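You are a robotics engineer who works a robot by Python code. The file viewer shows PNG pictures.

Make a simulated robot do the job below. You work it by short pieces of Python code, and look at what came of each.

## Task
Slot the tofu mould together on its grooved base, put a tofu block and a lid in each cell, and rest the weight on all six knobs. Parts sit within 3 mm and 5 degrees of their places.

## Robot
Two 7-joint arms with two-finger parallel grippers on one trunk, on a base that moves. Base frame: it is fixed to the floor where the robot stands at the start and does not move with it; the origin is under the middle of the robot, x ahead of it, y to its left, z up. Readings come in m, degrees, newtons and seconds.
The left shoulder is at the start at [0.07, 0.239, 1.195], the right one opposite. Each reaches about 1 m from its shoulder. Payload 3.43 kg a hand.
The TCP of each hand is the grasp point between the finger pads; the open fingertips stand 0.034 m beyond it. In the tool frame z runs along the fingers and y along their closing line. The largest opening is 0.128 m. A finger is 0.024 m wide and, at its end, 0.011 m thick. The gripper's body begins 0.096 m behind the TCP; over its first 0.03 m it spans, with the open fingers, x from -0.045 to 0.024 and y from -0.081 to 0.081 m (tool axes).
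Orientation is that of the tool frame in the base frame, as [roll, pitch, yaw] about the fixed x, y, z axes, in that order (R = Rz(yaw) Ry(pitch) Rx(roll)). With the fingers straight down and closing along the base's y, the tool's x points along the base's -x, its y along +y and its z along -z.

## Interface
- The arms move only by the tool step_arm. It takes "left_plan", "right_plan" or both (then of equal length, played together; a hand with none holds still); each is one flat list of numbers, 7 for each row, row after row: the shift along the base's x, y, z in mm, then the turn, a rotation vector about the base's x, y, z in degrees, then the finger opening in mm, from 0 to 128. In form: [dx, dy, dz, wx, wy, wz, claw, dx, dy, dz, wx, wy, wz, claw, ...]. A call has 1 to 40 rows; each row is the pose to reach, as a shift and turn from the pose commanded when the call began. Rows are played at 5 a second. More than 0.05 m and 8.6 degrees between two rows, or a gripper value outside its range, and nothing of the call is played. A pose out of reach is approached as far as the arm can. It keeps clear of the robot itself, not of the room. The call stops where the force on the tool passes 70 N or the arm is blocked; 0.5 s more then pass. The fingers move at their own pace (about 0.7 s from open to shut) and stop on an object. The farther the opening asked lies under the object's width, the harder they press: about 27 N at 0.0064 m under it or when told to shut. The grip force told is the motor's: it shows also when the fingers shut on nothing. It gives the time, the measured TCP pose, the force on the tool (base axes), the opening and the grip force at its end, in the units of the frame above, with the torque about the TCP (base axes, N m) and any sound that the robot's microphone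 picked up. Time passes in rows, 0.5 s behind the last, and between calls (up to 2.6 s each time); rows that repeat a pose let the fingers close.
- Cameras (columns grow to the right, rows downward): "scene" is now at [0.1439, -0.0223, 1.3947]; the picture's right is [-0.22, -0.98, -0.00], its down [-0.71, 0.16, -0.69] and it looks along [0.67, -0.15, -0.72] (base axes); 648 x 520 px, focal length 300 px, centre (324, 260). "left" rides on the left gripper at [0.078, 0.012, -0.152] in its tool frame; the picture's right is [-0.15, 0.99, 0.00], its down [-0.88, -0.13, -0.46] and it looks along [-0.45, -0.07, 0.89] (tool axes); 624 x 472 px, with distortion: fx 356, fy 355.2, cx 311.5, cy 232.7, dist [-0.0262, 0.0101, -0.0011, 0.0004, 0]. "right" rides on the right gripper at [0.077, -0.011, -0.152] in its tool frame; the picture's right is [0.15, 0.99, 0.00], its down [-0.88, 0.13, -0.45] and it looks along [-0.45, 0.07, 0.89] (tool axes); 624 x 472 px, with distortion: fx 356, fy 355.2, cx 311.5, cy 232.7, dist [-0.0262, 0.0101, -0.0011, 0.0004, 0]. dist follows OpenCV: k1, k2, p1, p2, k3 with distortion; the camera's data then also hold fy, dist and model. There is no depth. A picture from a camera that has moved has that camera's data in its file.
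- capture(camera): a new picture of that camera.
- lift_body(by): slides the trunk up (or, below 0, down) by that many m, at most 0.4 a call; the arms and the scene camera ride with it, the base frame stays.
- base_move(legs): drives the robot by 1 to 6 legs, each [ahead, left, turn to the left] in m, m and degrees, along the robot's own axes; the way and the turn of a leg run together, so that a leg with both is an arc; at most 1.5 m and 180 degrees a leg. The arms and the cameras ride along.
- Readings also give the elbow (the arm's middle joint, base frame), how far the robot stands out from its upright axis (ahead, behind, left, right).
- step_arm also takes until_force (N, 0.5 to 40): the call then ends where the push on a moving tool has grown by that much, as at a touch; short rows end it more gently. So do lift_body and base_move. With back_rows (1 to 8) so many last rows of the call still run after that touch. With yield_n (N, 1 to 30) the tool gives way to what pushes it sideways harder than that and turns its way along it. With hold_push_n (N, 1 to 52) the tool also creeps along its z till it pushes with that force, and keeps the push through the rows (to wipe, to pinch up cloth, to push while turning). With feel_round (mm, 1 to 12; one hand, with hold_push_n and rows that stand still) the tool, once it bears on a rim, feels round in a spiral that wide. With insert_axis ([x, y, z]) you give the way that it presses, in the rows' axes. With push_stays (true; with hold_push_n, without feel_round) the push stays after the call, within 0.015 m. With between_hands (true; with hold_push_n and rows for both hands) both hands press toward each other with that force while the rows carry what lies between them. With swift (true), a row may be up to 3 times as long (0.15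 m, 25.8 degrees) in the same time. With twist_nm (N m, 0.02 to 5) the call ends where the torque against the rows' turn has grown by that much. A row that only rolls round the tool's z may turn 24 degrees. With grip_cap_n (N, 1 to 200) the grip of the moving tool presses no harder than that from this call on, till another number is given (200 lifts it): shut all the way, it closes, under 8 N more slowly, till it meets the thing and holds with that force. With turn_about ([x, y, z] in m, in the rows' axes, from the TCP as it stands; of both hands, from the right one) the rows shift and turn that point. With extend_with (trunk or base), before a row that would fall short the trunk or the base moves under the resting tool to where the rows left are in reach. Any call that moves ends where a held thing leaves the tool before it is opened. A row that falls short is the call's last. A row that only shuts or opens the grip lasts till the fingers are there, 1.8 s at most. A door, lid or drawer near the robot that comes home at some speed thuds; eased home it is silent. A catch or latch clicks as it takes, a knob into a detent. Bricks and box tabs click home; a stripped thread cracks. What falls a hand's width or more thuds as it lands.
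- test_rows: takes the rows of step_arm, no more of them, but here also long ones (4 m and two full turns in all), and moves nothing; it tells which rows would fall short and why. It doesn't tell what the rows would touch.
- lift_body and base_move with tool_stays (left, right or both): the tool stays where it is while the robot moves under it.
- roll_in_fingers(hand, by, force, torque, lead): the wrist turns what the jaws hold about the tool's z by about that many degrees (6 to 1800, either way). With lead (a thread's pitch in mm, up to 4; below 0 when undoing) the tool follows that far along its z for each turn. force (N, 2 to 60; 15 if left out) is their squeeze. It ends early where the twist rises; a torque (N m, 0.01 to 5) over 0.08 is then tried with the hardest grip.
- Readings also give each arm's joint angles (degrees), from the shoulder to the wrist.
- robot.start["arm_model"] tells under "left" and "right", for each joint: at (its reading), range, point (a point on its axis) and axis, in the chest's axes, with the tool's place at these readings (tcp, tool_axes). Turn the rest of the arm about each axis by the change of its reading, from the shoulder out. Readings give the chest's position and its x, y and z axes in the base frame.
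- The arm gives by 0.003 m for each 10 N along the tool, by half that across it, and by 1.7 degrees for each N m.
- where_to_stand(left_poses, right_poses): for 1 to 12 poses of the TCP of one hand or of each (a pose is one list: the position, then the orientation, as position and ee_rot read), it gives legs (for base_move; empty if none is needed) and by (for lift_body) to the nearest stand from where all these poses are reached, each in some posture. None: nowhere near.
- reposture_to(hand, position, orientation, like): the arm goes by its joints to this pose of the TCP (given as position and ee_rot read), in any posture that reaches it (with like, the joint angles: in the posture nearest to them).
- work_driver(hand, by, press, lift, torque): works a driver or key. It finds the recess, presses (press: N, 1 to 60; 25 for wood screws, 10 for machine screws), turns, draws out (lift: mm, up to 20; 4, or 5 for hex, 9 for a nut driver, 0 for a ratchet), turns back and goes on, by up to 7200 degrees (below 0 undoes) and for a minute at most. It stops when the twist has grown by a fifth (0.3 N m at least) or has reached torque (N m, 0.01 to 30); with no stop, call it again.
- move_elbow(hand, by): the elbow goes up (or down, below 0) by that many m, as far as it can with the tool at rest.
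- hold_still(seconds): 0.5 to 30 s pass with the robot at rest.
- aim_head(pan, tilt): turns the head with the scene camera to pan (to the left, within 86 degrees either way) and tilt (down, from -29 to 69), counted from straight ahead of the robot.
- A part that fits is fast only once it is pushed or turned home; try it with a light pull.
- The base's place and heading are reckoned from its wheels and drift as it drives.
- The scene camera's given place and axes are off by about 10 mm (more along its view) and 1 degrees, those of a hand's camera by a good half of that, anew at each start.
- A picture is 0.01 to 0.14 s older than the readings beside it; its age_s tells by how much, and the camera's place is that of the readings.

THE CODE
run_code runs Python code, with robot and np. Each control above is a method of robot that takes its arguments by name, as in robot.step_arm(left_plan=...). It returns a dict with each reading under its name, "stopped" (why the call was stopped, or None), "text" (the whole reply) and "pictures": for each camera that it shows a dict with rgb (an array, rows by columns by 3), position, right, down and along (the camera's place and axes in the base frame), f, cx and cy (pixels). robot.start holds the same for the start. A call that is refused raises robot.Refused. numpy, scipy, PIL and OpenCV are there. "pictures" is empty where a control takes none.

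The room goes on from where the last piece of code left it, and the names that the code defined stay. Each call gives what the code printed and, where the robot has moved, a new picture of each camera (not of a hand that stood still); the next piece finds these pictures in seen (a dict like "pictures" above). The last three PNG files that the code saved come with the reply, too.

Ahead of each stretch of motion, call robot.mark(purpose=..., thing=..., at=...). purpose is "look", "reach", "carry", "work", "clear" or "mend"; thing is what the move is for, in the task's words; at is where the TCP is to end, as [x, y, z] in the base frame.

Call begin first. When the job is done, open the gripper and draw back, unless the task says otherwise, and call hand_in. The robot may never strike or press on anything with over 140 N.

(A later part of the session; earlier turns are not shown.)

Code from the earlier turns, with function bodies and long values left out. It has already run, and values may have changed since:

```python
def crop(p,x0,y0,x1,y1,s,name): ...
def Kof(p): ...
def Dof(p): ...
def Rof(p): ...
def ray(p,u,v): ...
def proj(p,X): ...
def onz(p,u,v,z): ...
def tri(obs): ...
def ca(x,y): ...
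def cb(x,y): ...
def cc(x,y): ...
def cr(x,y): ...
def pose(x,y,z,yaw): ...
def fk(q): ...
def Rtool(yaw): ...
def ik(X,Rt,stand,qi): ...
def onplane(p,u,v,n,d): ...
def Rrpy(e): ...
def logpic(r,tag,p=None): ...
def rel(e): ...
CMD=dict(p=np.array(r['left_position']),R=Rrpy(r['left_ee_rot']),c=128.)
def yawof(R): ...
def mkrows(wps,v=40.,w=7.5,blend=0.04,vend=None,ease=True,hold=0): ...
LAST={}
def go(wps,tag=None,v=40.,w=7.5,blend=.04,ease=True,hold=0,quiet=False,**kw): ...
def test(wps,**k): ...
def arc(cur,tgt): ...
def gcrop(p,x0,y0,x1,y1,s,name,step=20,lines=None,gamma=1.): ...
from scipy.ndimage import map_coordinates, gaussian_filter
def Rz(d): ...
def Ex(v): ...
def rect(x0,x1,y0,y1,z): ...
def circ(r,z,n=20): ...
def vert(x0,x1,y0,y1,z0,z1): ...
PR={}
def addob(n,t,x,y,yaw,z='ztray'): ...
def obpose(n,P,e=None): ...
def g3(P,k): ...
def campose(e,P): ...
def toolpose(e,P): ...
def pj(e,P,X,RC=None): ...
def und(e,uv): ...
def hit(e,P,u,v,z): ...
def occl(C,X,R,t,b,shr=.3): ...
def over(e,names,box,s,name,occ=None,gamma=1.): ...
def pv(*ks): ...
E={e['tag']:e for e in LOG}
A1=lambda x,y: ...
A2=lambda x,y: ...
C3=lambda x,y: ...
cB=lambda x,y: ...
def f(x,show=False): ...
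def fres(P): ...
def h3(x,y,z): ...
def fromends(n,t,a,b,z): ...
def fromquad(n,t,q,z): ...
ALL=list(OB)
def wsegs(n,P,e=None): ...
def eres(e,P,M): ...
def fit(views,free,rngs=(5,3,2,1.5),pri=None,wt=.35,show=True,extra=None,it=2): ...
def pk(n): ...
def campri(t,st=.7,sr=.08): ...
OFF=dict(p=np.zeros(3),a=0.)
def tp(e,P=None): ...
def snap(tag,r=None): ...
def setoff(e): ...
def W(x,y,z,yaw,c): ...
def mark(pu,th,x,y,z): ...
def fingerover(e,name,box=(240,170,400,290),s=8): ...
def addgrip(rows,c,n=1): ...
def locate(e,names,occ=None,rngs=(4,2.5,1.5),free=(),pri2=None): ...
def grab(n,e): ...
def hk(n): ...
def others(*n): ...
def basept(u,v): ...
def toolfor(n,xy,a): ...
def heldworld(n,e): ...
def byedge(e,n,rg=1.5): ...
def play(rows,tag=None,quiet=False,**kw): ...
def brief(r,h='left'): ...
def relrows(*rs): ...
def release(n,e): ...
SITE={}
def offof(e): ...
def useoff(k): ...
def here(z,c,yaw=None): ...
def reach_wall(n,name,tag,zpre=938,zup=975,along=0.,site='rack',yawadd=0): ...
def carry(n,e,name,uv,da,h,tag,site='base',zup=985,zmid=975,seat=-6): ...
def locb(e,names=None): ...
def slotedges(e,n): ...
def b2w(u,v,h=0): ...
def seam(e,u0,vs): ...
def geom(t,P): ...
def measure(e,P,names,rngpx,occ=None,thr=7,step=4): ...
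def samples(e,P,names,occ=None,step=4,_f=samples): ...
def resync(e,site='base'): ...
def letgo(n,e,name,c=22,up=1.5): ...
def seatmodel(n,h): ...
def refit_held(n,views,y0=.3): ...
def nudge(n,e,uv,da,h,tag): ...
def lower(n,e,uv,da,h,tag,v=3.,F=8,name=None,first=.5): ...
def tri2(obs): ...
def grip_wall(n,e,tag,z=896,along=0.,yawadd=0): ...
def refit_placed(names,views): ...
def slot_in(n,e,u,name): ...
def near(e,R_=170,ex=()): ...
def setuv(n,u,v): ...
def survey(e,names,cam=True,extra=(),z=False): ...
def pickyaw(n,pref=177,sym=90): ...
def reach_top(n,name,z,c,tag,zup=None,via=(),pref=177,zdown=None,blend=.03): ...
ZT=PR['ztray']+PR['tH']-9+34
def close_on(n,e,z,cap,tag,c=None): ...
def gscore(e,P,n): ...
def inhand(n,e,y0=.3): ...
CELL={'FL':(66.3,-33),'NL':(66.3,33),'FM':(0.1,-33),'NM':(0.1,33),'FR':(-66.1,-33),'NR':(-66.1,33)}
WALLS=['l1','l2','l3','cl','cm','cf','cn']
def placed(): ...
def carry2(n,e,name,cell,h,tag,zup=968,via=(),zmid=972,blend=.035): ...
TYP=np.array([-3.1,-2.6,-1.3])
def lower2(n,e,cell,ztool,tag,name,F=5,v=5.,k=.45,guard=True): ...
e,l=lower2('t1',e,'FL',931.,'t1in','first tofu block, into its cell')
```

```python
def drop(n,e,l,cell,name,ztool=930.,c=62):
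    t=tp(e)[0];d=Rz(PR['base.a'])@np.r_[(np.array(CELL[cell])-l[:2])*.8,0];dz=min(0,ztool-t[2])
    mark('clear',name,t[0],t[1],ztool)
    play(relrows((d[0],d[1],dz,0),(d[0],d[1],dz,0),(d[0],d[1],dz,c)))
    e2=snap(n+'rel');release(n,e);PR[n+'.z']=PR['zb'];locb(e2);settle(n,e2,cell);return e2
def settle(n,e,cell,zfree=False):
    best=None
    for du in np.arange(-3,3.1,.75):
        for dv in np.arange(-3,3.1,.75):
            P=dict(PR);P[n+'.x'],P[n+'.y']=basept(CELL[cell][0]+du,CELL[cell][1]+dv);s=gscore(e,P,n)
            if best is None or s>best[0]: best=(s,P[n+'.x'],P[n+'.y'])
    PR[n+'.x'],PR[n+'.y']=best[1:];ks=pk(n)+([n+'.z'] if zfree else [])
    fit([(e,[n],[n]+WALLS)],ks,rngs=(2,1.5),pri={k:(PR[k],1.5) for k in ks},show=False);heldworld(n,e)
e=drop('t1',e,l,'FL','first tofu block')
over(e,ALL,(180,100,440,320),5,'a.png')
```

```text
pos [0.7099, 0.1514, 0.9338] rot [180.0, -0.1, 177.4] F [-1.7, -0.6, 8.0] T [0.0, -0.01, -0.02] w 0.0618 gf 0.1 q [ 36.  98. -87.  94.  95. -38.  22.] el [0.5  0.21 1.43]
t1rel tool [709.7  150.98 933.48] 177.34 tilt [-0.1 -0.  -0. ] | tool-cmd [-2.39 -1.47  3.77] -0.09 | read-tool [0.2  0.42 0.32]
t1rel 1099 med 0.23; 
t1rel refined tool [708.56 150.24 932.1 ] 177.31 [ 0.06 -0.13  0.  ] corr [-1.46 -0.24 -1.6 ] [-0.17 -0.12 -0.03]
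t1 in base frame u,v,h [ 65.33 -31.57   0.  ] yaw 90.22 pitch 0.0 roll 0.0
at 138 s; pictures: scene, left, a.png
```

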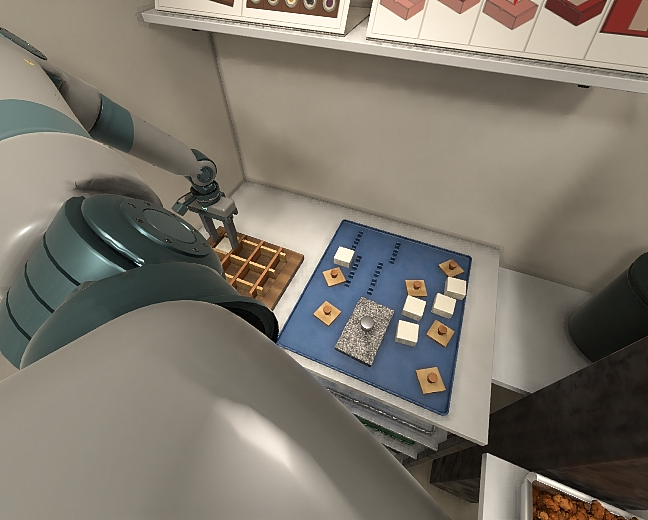

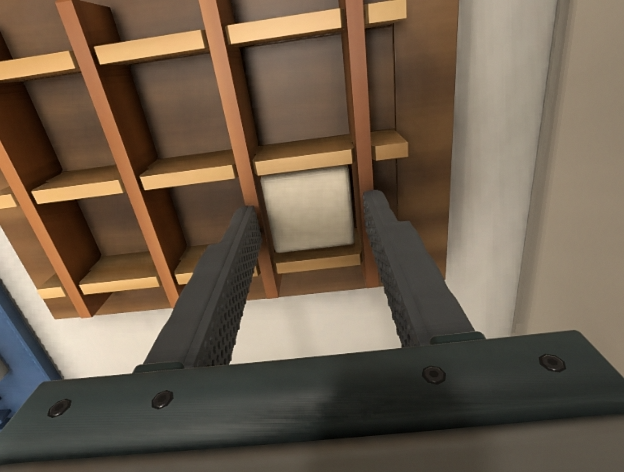

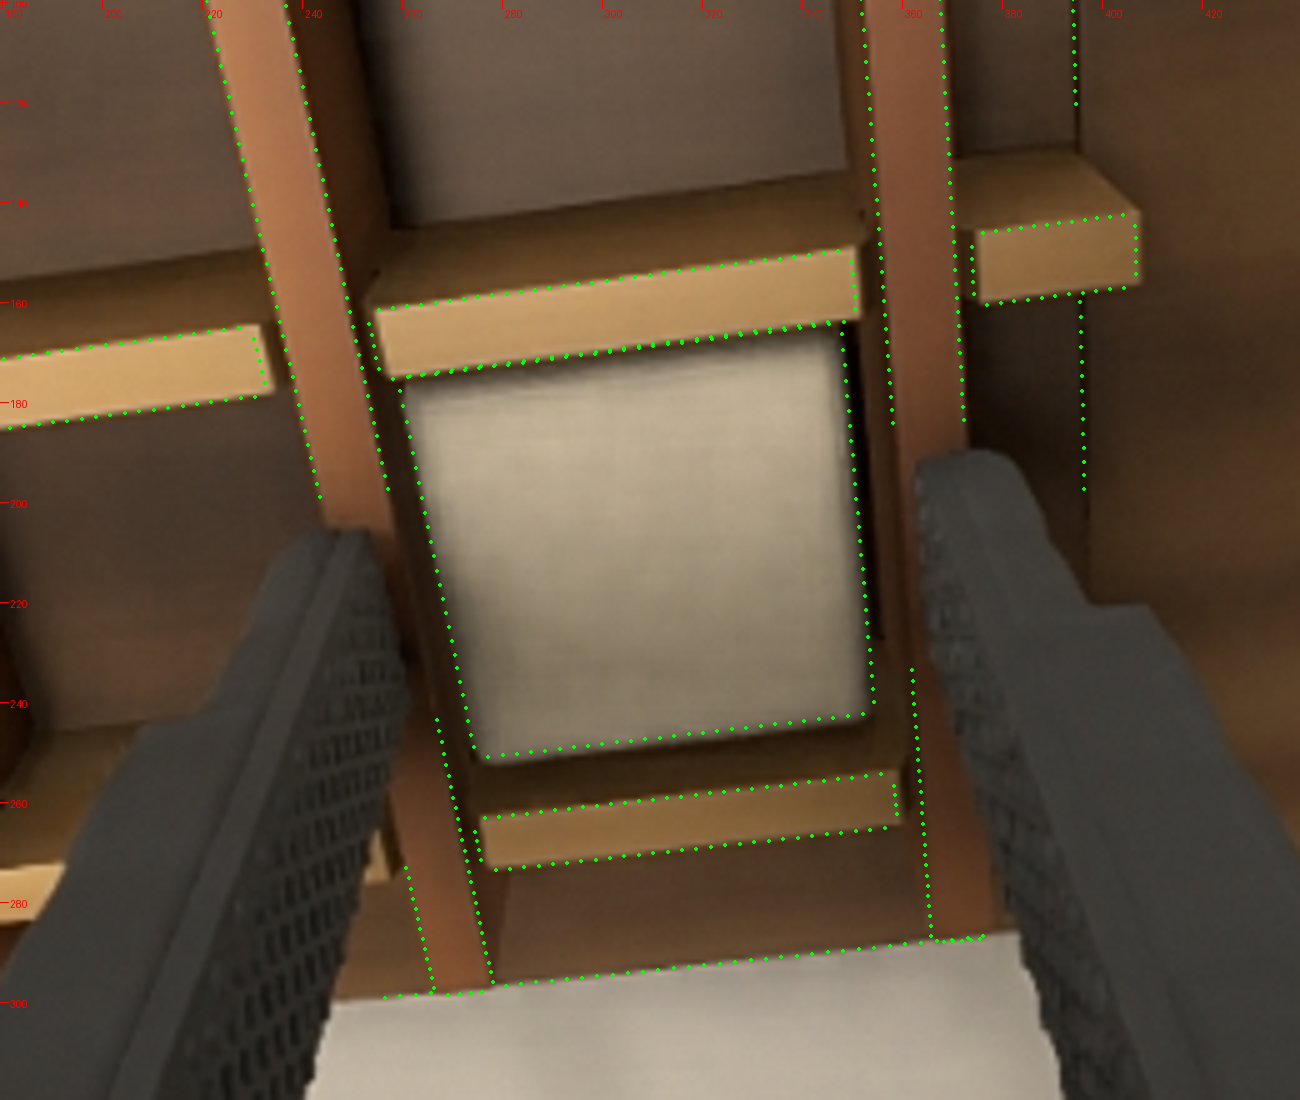

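```python
def pick(n,name,z,c,cap,tag,zup=None,via=(),pref=177,zdown=None,blend=.03):
    useoff('tray');x,y=PR[n+'.x'],PR[n+'.y'];a=pickyaw(n,pref);mark('reach',name,x,y,z)
    wp=[]
    if zup: h=here(zup,CMD['c']);wp.append(h[:3]+(h[3]+360*round((a-h[3])/360),CMD['c']))
    wp+=[W(*v) for v in via]+[W(x,y,zdown or z+65,a,c),W(x,y,z,a,c)]
    rows=addgrip(mkrows(wp,blend=blend,hold=1),0);t=robot.test_rows(left_plan=[float(round(q,3)) for q in rows.ravel()])['text']
    assert 'every row' in t,t
    r=play(rows,grip_cap_n=cap);assert r['stopped'] is None
    e=snap(tag);locate(e,near(e,ex=[n]));print(offof(e));grab(n,e);PR[n+'.a']=-.1;inhand(n,e);return e
def drop(n,e,l,cell,name,c=62):
    t=tp(e)[0];err=np.array(CELL[cell])-l[:2];d=Rz(PR['base.a'])@np.r_[err*.8,0] if np.abs(err).max()>1.3 else np.zeros(3)
    mark('clear',name,t[0],t[1],t[2])
    play(relrows(*([(d[0],d[1],0,0)]*2 if d.any() else []),(d[0],d[1],0,c)))
    e2=snap(n+'rel');release(n,e);PR[n+'.z']=PR['zb'];locb(e2);settle(n,e2,cell);return e2
ZT=896.
e=pick('t2','second tofu block',ZT,68,4,'t2grip',zup=965,zdown=960)
assert .049<LAST['r']['left_grip_width']<.055
e=carry2('t2',e,'second tofu block, into its cell','NL',42,'t2over')
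over(e,ALL,(130,50,480,360),3,'a.png')
```

```text
pos [0.819, -0.1985, 0.8992] rot [179.8, -0.1, 178.3] F [0.0, 0.0, -0.8] T [-0.01, 0.0, 0.02] w 0.0517 gf 3.3 q [ 50.  62. -76.  91.  70. -69.  59.] el [0.64 0.06 1.27]
t2grip tool [ 818.96 -198.58  897.53] 178.37 tilt [-0.12  0.11  0.  ] | tool-cmd [-2.33 -1.67  0.63] -0.05 | read-tool [0.04 0.08 1.67]
t2grip 202 med 0.25; 
t2grip refined tool [ 817.48 -199.45  897.66] 178.36 [-0.08  0.16  0.  ] corr [-1.33 -0.75  0.2 ] [-0.04  0.05 -0.01]
{'p': array([-3.8107, -2.5391,  0.7604]), 'a': np.float64(-0.06309429882094264)}
held t2 [  0.     0.84 -57.47] -0.11 0.08 0.16
{'t2.x': 0.53, 't2.y': 0.15, 't2.z': np.float64(-57.47), 't2.a': 0.03, 't2.rx': 0.0, 't2.ry': np.float64(0.16)}
pos [0.6458, 0.1544, 0.9611] rot [179.9, -0.1, 176.9] F [0.1, -0.3, -0.5] T [-0.03, 0.01, -0.03] w 0.0518 gf 2.7 q [ 36. 106. -92. 106.  88. -34.  28.] el [0.46 0.22 1.48]
t2over tool [646.53 153.5  960.71] 176.86 tilt [-0.27  0.1   0.  ] | tool-cmd [-0.66 -3.09  0.47] -0.22 | read-tool [-0.73  0.9   0.39]
t2over 925 med 0.15; 
t2over refined tool [644.84 153.71 960.66] 176.85 [-0.1   0.05  0.  ] corr [-1.79  0.7  -0.16] [-0.17 -0.04 -0.02]
{'t2.x': 0.6, 't2.y': 0.09, 't2.z': np.float64(-57.47), 't2.a': 0.16, 't2.rx': 0.0, 't2.ry': np.float64(0.16)}
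t2 in base frame u,v,h [66.39 32.86 44.22] yaw 90.09 pitch 0.12 roll -0.1
cell (66.3, 33) {'p': array([-2.3471, -2.8835,  0.4165]), 'a': np.float64(-0.23122823661503844)}
at 146 s; pictures: scene, left, a.png
```

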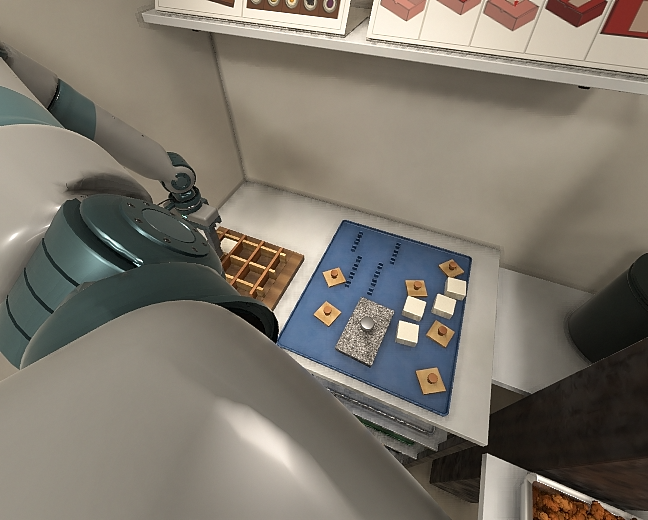

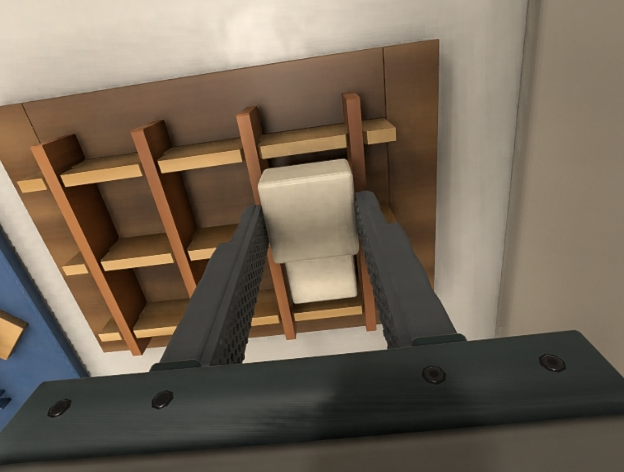

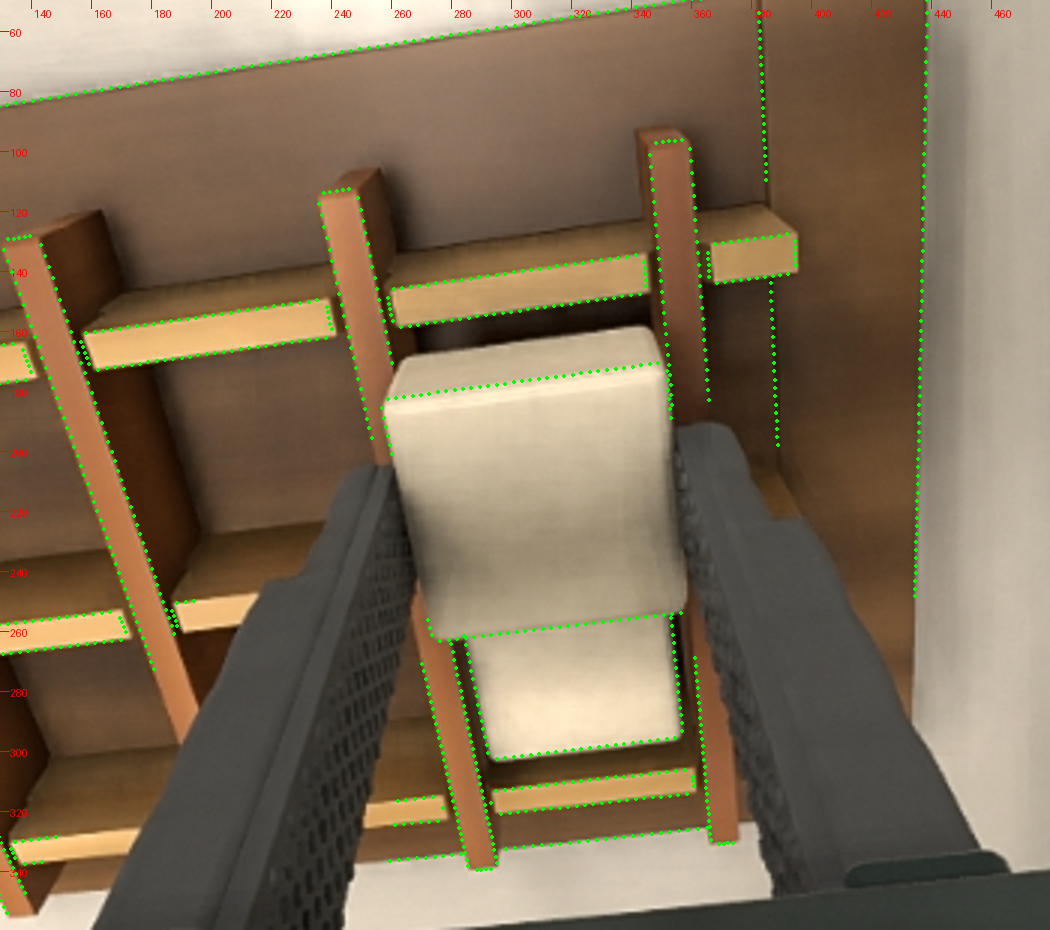

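```python
TYP[2]=.4;SITE['b180']['p']=np.array([-2.7,-2.3,0.]);SITE['tray']['p']=np.array([-4.,-3.,.5])
def put_tofu(n,e,cell,name):
    e,l=lower2(n,e,cell,934.,n+'in',name+', into its cell')
    assert np.abs(l[:2]-CELL[cell]).max()<2.8 and l[2]<21,l
    return drop(n,e,l,cell,name)
e=put_tofu('t2',e,'NL','second tofu block')
over(e,ALL,(180,100,440,340),3,'a.png')
e=pick('t3','third tofu block',ZT+.5,68,4,'t3grip',zup=965,zdown=960,via=[(640,-200,965,180,66)])
assert .049<LAST['r']['left_grip_width']<.055
over(e,ALL,(130,50,480,360),3,'b.png')
```

```text
pos [0.6443, 0.1546, 0.9349] rot [179.7, -0.1, 177.1] F [0.8, 0.8, -1.3] T [0.0, -0.01, 0.0] w 0.0518 gf 3.2 q [ 35. 103. -94. 104.  87. -31.  29.] el [0.48 0.22 1.46]
t2in tool [644.85 154.42 933.78] 176.91 tilt [-0.22  0.06  0.  ] | tool-cmd [-2.57 -2.03  0.19] -0.08 | read-tool [-0.55  0.18  1.12]
t2in 893 med 0.15; 
t2in refined tool [643.7  154.36 933.04] 176.89 [-0.13 -0.01 -0.  ] corr [-1.3   0.22 -0.85] [-0.09 -0.06 -0.02]
{'t2.x': 0.68, 't2.y': 0.2, 't2.z': np.float64(-57.47), 't2.a': 0.09, 't2.rx': 0.0, 't2.ry': np.float64(0.16)}
t2 in base frame u,v,h [66.89 34.07 16.6 ] yaw 90.06 pitch 0.17 roll -0.13
cell (66.3, 33) {'p': array([-3.7229, -2.1029, -0.5558]), 'a': np.float64(-0.10020866734575407)}
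pos [0.6443, 0.1551, 0.9349] rot [179.7, -0.2, 177.1] F [-0.1, -0.5, -0.1] T [0.02, 0.0, 0.03] w 0.0618 gf 0.0 q [ 35. 103. -94. 104.  87. -31.  29.] el [0.48 0.22 1.46]
t2rel tool [644.79 154.97 933.8 ] 176.92 tilt [-0.23  0.12  0.  ] | tool-cmd [-2.63 -1.48  0.2 ] -0.07 | read-tool [-0.49  0.13  1.1 ]
t2rel 937 med 0.16; 
t2rel refined tool [643.96 154.62 932.92] 176.89 [-0.16  0.05  0.  ] corr [-1.   -0.11 -1.  ] [-0.08 -0.07 -0.03]
t2 in base frame u,v,h [66.42 34.38  0.  ] yaw 90.14 pitch 0.0 roll 0.0
pos [0.6312, -0.4305, 0.8984] rot [179.7, -0.1, -175.6] F [-0.2, -0.7, 1.3] T [0.05, 0.0, 0.02] w 0.0517 gf 5.8 q [ 50.  38. -82. 109.  55. -84. 105.] el [ 0.66 -0.1   1.19]
t3grip tool [ 630.15 -432.86  896.62] -175.67 tilt [-0.4   0.01  0.  ] | tool-cmd [-5.36 -2.98  0.62] -0.12 | read-tool [1.05 2.36 1.78]
t3grip 377 med 0.26; 
t3grip refined tool [ 628.25 -433.59  896.83] -175.58 [-0.38  0.06  0.  ] corr [-1.77 -0.79  0.29] [-0.03  0.05  0.09]
{'p': array([-7.2616, -3.7031,  0.8267]), 'a': np.float64(-0.03290614378309442)}
held t3 [ -3.37  -0.08 -56.63] -0.14 0.38 0.06
{'t3.x': -3.8, 't3.y': 0.22, 't3.z': np.float64(-56.63), 't3.a': -0.07, 't3.rx': 0.0, 't3.ry': np.float64(0.06)}
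at 156 s; pictures: scene, left, a.png, b.png
```

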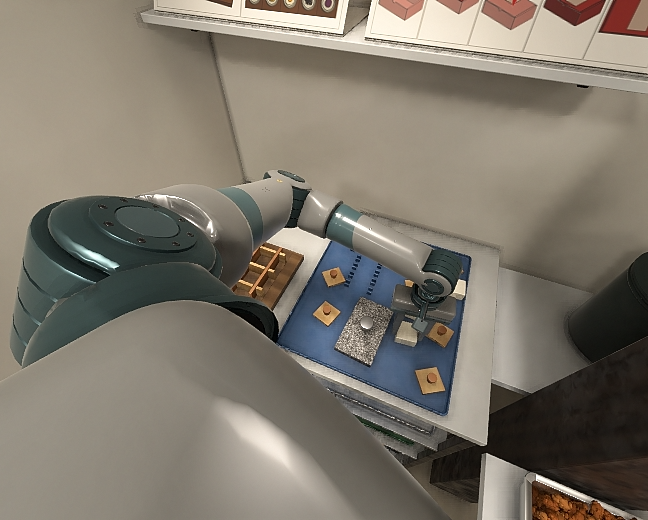

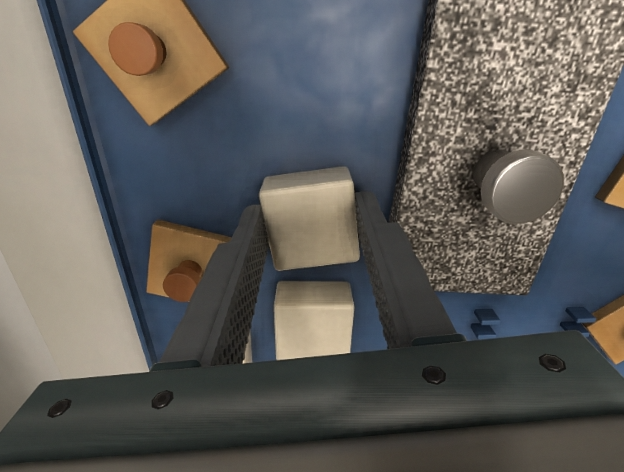

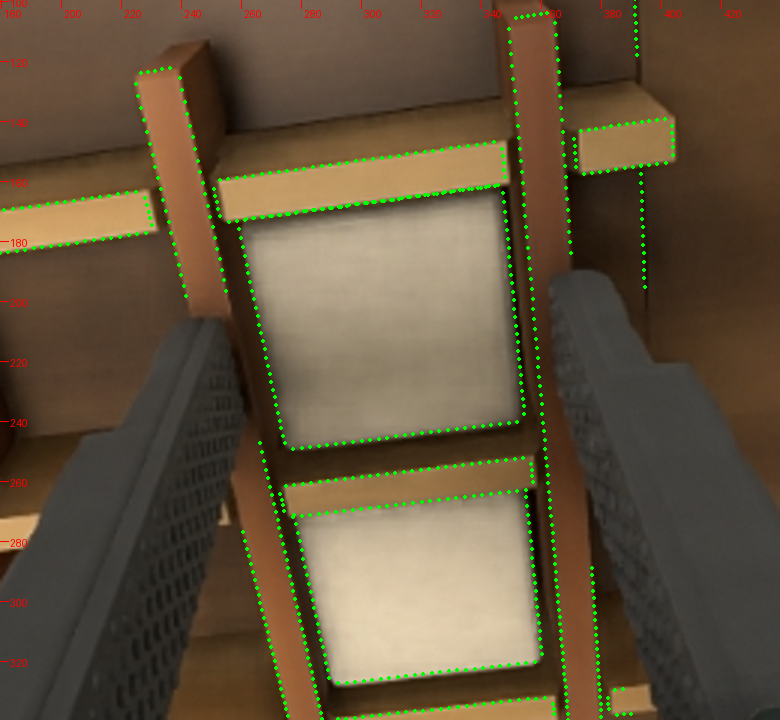

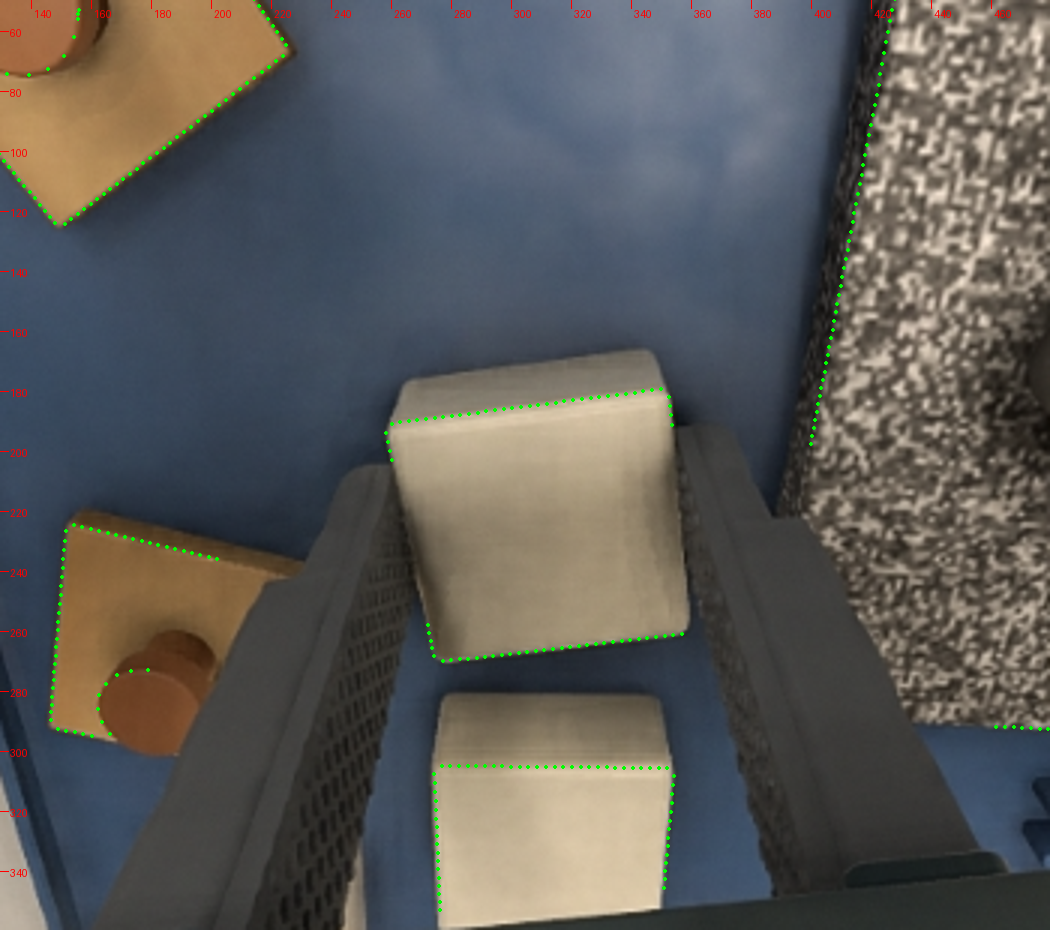

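```python
SITE['tray']['p']=np.array([-5.8,-3.3,.7])
e=carry2('t3',e,'third tofu block, into its cell','FM',42,'t3over',zup=972)
over(e,ALL,(180,100,440,340),3,'a.png')
assert .049<LAST['r']['left_grip_width']<.055
e=put_tofu('t3',e,'FM','third tofu block')
over(e,ALL,(180,100,440,340),3,'b.png')
```

```text
pos [0.7043, 0.0839, 0.9585] rot [179.7, 0.1, 177.2] F [0.4, -0.5, -0.4] T [-0.02, 0.06, -0.01] w 0.0517 gf 6.2 q [ 40.  98. -85. 105.  83. -45.  37.] el [0.5  0.21 1.43]
t3over tool [703.03  82.31 957.27] 177.0 tilt [-0.21 -0.08 -0.  ] | tool-cmd [-2.28 -4.43 -0.34] -0.18 | read-tool [1.27 1.59 1.23]
t3over 1149 med 0.14; 
t3over refined tool [702.44  84.23 956.42] 176.99 [-0.17 -0.05 -0.  ] corr [-0.5   2.06 -0.82] [-0.04  0.03 -0.01]
{'t3.x': -3.72, 't3.y': 0.22, 't3.z': np.float64(-56.63), 't3.a': 0.07, 't3.rx': 0.0, 't3.ry': np.float64(0.06)}
t3 in base frame u,v,h [  0.05 -32.82  40.81] yaw 90.15 pitch 0.11 roll -0.17
cell (0.1, -33) {'p': array([-2.8644, -2.512 , -1.1887]), 'a': np.float64(-0.19273359620794395)}
pos [0.7045, 0.0859, 0.9344] rot [179.7, 0.1, 177.2] F [0.3, -0.3, -0.9] T [-0.04, 0.02, -0.03] w 0.0517 gf 5.8 q [ 39.  96. -86. 103.  82. -43.  38.] el [0.51 0.21 1.42]
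t3in tool [704.82  82.94 934.13] 177.04 tilt [-0.13 -0.04 -0.  ] | tool-cmd [-0.86 -4.06 -0.19] 0.0 | read-tool [-0.32  2.96  0.27]
t3in 1194 med 0.13; 
t3in refined tool [702.98  84.75 933.71] 177.04 [-0.15 -0.01 -0.  ] corr [-1.77  1.75 -0.37] [0.02 0.02 0.01]
{'t3.x': -3.66, 't3.y': 0.24, 't3.z': np.float64(-56.63), 't3.a': 0.05, 't3.rx': 0.0, 't3.ry': np.float64(0.06)}
t3 in base frame u,v,h [  0.56 -33.23  18.11] yaw 90.18 pitch 0.08 roll -0.15
cell (0.1, -33) {'p': array([-2.6948, -2.2473, -0.6024]), 'a': np.float64(0.008899473013315173)}
pos [0.7046, 0.0857, 0.9343] rot [179.7, 0.0, 177.2] F [-0.5, -0.1, -0.4] T [0.01, 0.01, -0.02] w 0.0618 gf 0.0 q [ 39.  96. -86. 103.  82. -43.  37.] el [0.51 0.21 1.42]
t3rel tool [704.96  82.69 934.04] 177.04 tilt [-0.15  0.02  0.  ] | tool-cmd [-0.72 -4.31 -0.28] 0.0 | read-tool [-0.36  3.01  0.26]
t3rel 1246 med 0.14; 
t3rel refined tool [703.1   84.76 933.07] 177.02 [-0.16  0.02  0.  ] corr [-1.85  2.06 -0.97] [ 0.01  0.   -0.01]
t3 in base frame u,v,h [  0.57 -31.92   0.  ] yaw 90.23 pitch 0.0 roll 0.0
at 163 s; pictures: scene, left, a.png, b.png
```

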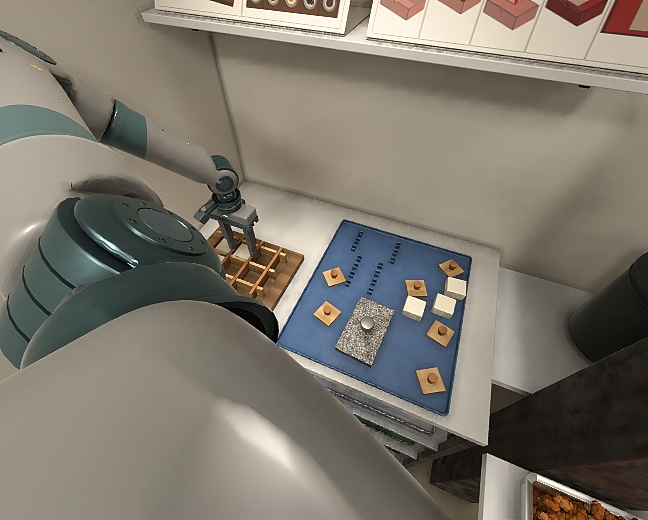

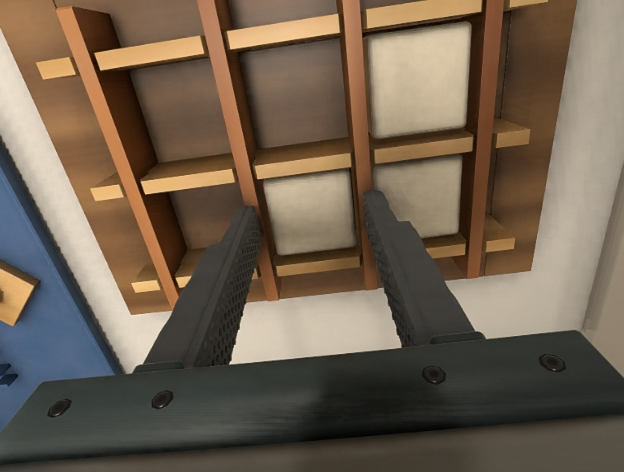

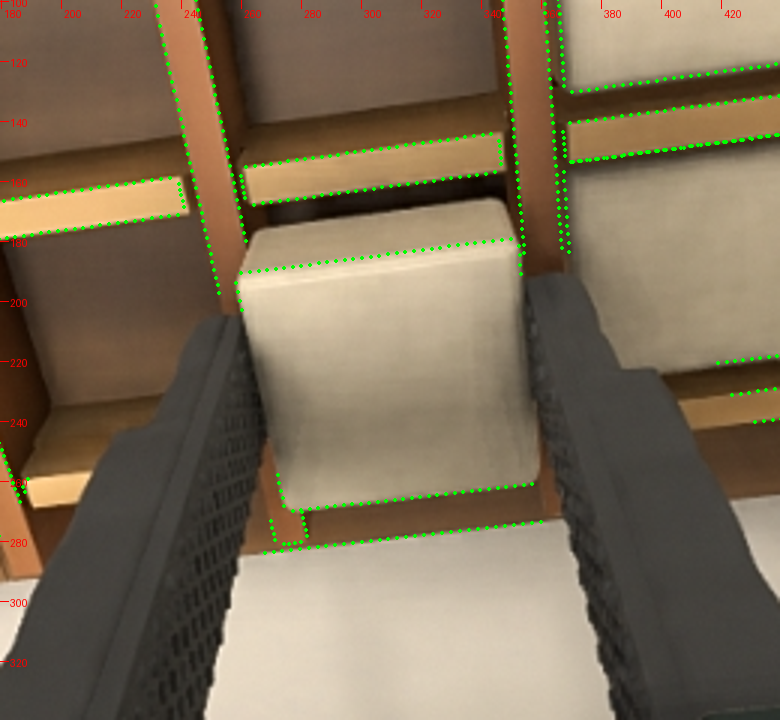

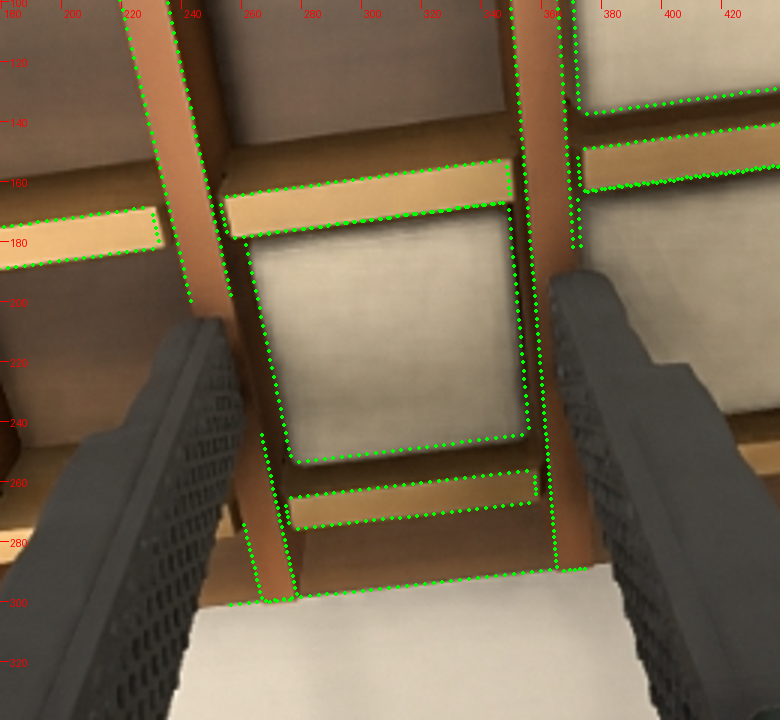

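```python
TYP[2]=-.2
def tofu_cycle(n,cell,name):
    e=pick(n,name,ZT+.5,66,3.5,n+'grip',zup=968,zdown=962)
    assert .049<LAST['r']['left_grip_width']<.055
    over(e,ALL,(180,100,440,340),3,'a.png')
    e=carry2(n,e,name+', into its cell',cell,42,n+'over',zup=972)
    assert .049<LAST['r']['left_grip_width']<.055
    e=put_tofu(n,e,cell,name)
    over(e,ALL,(180,100,440,340),3,'b.png');return e
e=tofu_cycle('t4','NM','fourth tofu block')
```

```text
pos [0.7161, -0.4346, 0.8987] rot [179.8, 0.1, 175.9] F [0.0, 0.0, -0.4] T [-0.02, 0.03, 0.01] w 0.0518 gf 4.3 q [ 54.  38. -79.  97.  60. -81.  84.] el [ 0.68 -0.11  1.21]
t4grip tool [ 716.04 -436.48  898.96] 175.8 tilt [-0.15 -0.14 -0.  ] | tool-cmd [-2.88 -3.51  3.16] -0.18 | read-tool [ 0.06  1.88 -0.26]
t4grip 154 med 0.29; 
t4grip refined tool [ 715.53 -436.82  899.68] 175.83 [-0.12 -0.13 -0.  ] corr [-0.51 -0.29  0.72] [-0.04  0.01  0.03]
{'p': array([-3.4017, -3.8525,  3.8809]), 'a': np.float64(-0.1525367087878351)}
held t4 [  2.57  -0.25 -59.48] -0.02 0.12 -0.13
{'t4.x': -0.75, 't4.y': 0.46, 't4.z': np.float64(-59.48), 't4.a': 0.24, 't4.rx': 0.0, 't4.ry': np.float64(-0.13)}
pos [0.6433, 0.0874, 0.9609] rot [179.8, -0.1, 176.8] F [1.2, -0.1, -0.1] T [0.0, 0.0, -0.02] w 0.0518 gf 3.5 q [ 37. 104. -89. 115.  76. -40.  44.] el [0.48 0.22 1.46]
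t4over tool [642.06  87.17 960.23] 176.79 tilt [-0.29  0.08  0.  ] | tool-cmd [-0.41 -3.21 -0.23] -0.08 | read-tool [1.24 0.23 0.67]
t4over 982 med 0.14; 
t4over refined tool [640.81  87.82 959.5 ] 176.77 [-0.19  0.04  0.  ] corr [-1.35  0.97 -0.81] [-0.11 -0.04 -0.02]
{'t4.x': -0.66, 't4.y': 0.45, 't4.z': np.float64(-59.48), 't4.a': 0.32, 't4.rx': 0.0, 't4.ry': np.float64(-0.13)}
t4 in base frame u,v,h [ 0.11 32.07 41.05] yaw 90.18 pitch -0.17 roll -0.19
cell (0.1, 33) {'p': array([-1.6587, -2.5547, -0.9527]), 'a': np.float64(-0.1011416506337639)}
pos [0.6414, 0.088, 0.9368] rot [179.7, -0.2, 176.4] F [-0.1, 0.0, -2.0] T [0.04, 0.0, -0.01] w 0.0518 gf 3.8 q [ 36. 101. -91. 112.  74. -37.  46.] el [0.49 0.22 1.45]
t4in tool [639.15  87.83 934.3 ] 176.31 tilt [-0.25  0.19  0.  ] | tool-cmd [-3.16 -2.81 -0.24] -0.38 | read-tool [2.25 0.17 2.5 ]
t4in 974 med 0.15; 
t4in refined tool [639.14  87.79 934.97] 176.35 [-0.15  0.07  0.  ] corr [-0.33  0.22  0.47] [-0.11 -0.11  0.03]
{'t4.x': -0.64, 't4.y': 0.44, 't4.z': np.float64(-59.48), 't4.a': -0.02, 't4.rx': 0.0, 't4.ry': np.float64(-0.13)}
t4 in base frame u,v,h [-0.04 33.79 16.51] yaw 89.41 pitch -0.2 roll -0.15
cell (0.1, 33) {'p': array([-3.1704, -2.8496,  0.4302]), 'a': np.float64(-0.3512932148807124)}
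pos [0.6406, 0.0882, 0.9358] rot [179.7, -0.3, 176.4] F [0.1, 0.1, -0.7] T [0.02, 0.0, 0.01] w 0.0618 gf 0.1 q [ 36. 101. -91. 112.  74. -37.  46.] el [0.49 0.22 1.45]
t4rel tool [638.92  89.25 936.  ] 176.42 tilt [-0.33  0.1   0.  ] | tool-cmd [-3.38 -1.4   1.47] -0.28 | read-tool [ 1.68 -1.05 -0.2 ]
t4rel 1011 med 0.16; 
t4rel refined tool [638.03  87.91 934.68] 176.36 [-0.17  0.07  0.  ] corr [-0.93 -0.83 -1.4 ] [-0.15 -0.02 -0.06]
t4 in base frame u,v,h [ 0.12 35.55  0.  ] yaw 89.57 pitch 0.0 roll 0.0
at 178 s; pictures: scene, left, a.png, b.png
```

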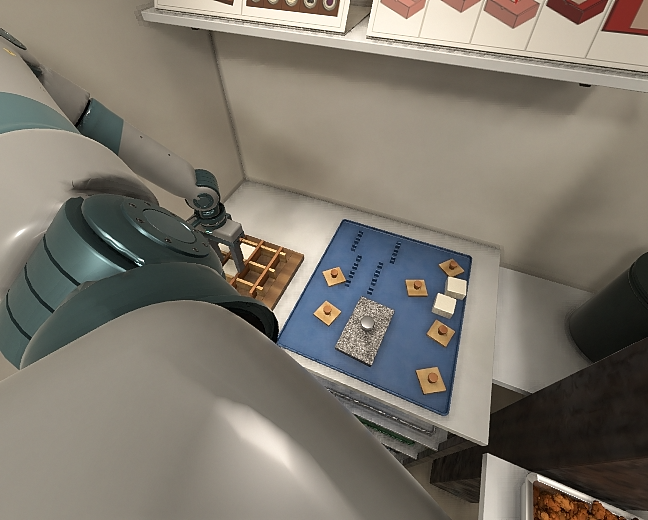

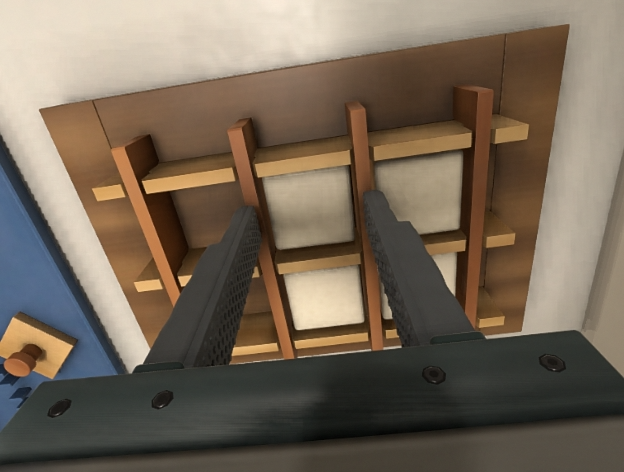

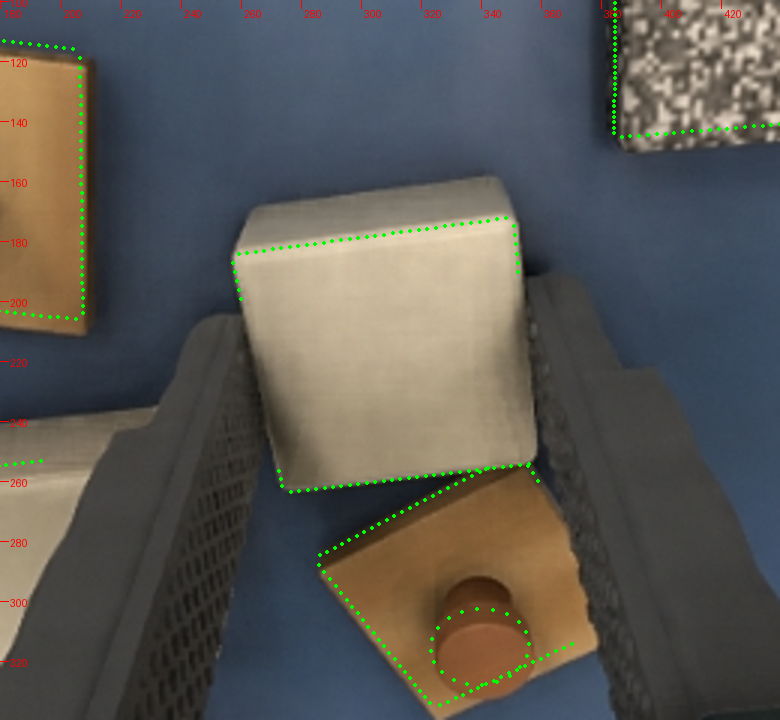

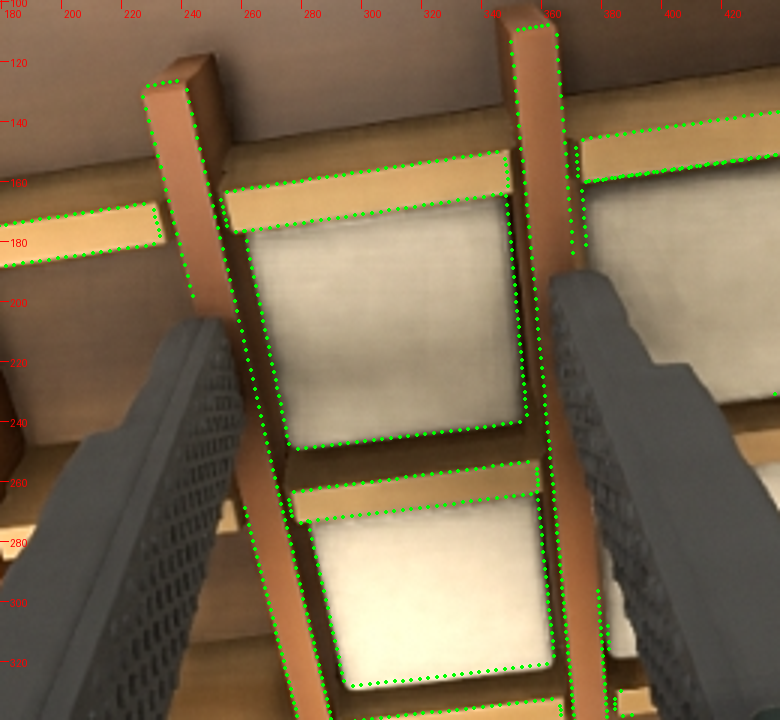

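```python
def locate(e,names,occ=None,rngs=(8,6,4,2.5,1.5),free=(),pri2=None):
    for k in campri(e['tag']): PR[k]=0.
    pr=campri(e['tag'],1.5,.1);pr.update(pri2 or {})
    sd=fit([(e,names,occ if occ is not None else ALL)],list(dict.fromkeys(list(pr)+list(free))),rngs=rngs,pri=pr)
    t,y,tl=tp(e);print(e['tag'],'refined tool',np.round(t,2),round(y,2),np.round(tl,2),'corr',np.round(g3(PR,e['tag']+':t'),2),np.round(g3(PR,e['tag']+':r'),2));return sd
locate(E['t4grip'],['k4','k5','w','t5'],occ=['k4','k5','w','t5']);print(offof(E['t4grip']))
SITE['tray']['p']=np.array([-5.5,-3.3,1.2])
n='t5';name='fifth tofu block'
e=pick(n,name,ZT+.5,66,3.5,n+'grip',zup=968,zdown=962)
assert .049<LAST['r']['left_grip_width']<.055
over(e,ALL,(100,0,520,360),2,'a.png')
e=carry2(n,e,name+', into its cell','FR',42,n+'over',zup=972)
over(e,ALL,(180,0,624,300),3,'b.png')
```

```text
t4grip 331 med 0.25; 
t4grip refined tool [ 713.03 -437.29  897.56] 175.84 [-0.13 -0.08 -0.  ] corr [-2.87 -0.84 -1.32] [-0.02  0.06  0.05]
{'p': array([-5.8972, -4.3281,  1.7597]), 'a': np.float64(-0.13489664592142958)}
pos [0.7505, -0.513, 0.8937] rot [179.5, -0.1, 174.8] F [-1.0, -0.1, -0.7] T [-0.06, -0.02, -0.04] w 0.052 gf 2.9 q [ 57.  28. -79.  81.  62. -81.  77.] el [ 0.68 -0.19  1.2 ]
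t5grip tool [ 750.98 -514.36  893.15] 174.77 tilt [-0.41 -0.02 -0.  ] | tool-cmd [-3.01 -3.87 -2.15] -0.39 | read-tool [-0.48  1.36  0.55]
t5grip 265 med 0.3; 
t5grip refined tool [ 747.61 -514.88  892.6 ] 174.75 [-0.37  0.03  0.  ] corr [-3.23 -0.41 -0.49] [-0.03  0.05 -0.02]
{'p': array([-6.3812, -4.3909, -2.6985]), 'a': np.float64(-0.40480421844580405)}
held t5 [ -0.8   -0.83 -52.42] 0.23 0.37 0.02
{'t5.x': -0.64, 't5.y': 0.22, 't5.z': np.float64(-52.42), 't5.a': -0.18, 't5.rx': 0.0, 't5.ry': np.float64(0.02)}
pos [0.703, 0.0143, 0.9547] rot [179.7, 0.0, 177.2] F [-0.4, -0.2, -0.4] T [0.01, 0.02, 0.03] w 0.052 gf 3.0 q [ 39.  94. -81. 111.  75. -51.  50.] el [0.52 0.2  1.41]
t5over tool [702.93  15.67 954.11] 177.15 tilt [-0.16 -0.03 -0.  ] | tool-cmd [-1.96 -4.79  0.72] -0.14 | read-tool [ 0.07 -1.37  0.59]
t5over 1021 med 0.1; 
t5over refined tool [701.49  15.21 953.4 ] 177.12 [-0.24 -0.05 -0.  ] corr [-1.5  -0.63 -0.73] [ 0.08 -0.02 -0.03]
{'t5.x': -0.64, 't5.y': 0.22, 't5.z': np.float64(-52.42), 't5.a': -0.03, 't5.rx': 0.0, 't5.ry': np.float64(0.02)}
t5 in base frame u,v,h [-68.87 -32.49  42.01] yaw 90.17 pitch 0.07 roll -0.24
cell (-66.1, -33) {'p': array([-3.4115, -5.2507,  0.0071]), 'a': np.float64(-0.17677889001572566)}
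at 190 s; pictures: scene, left, a.png, b.png
```

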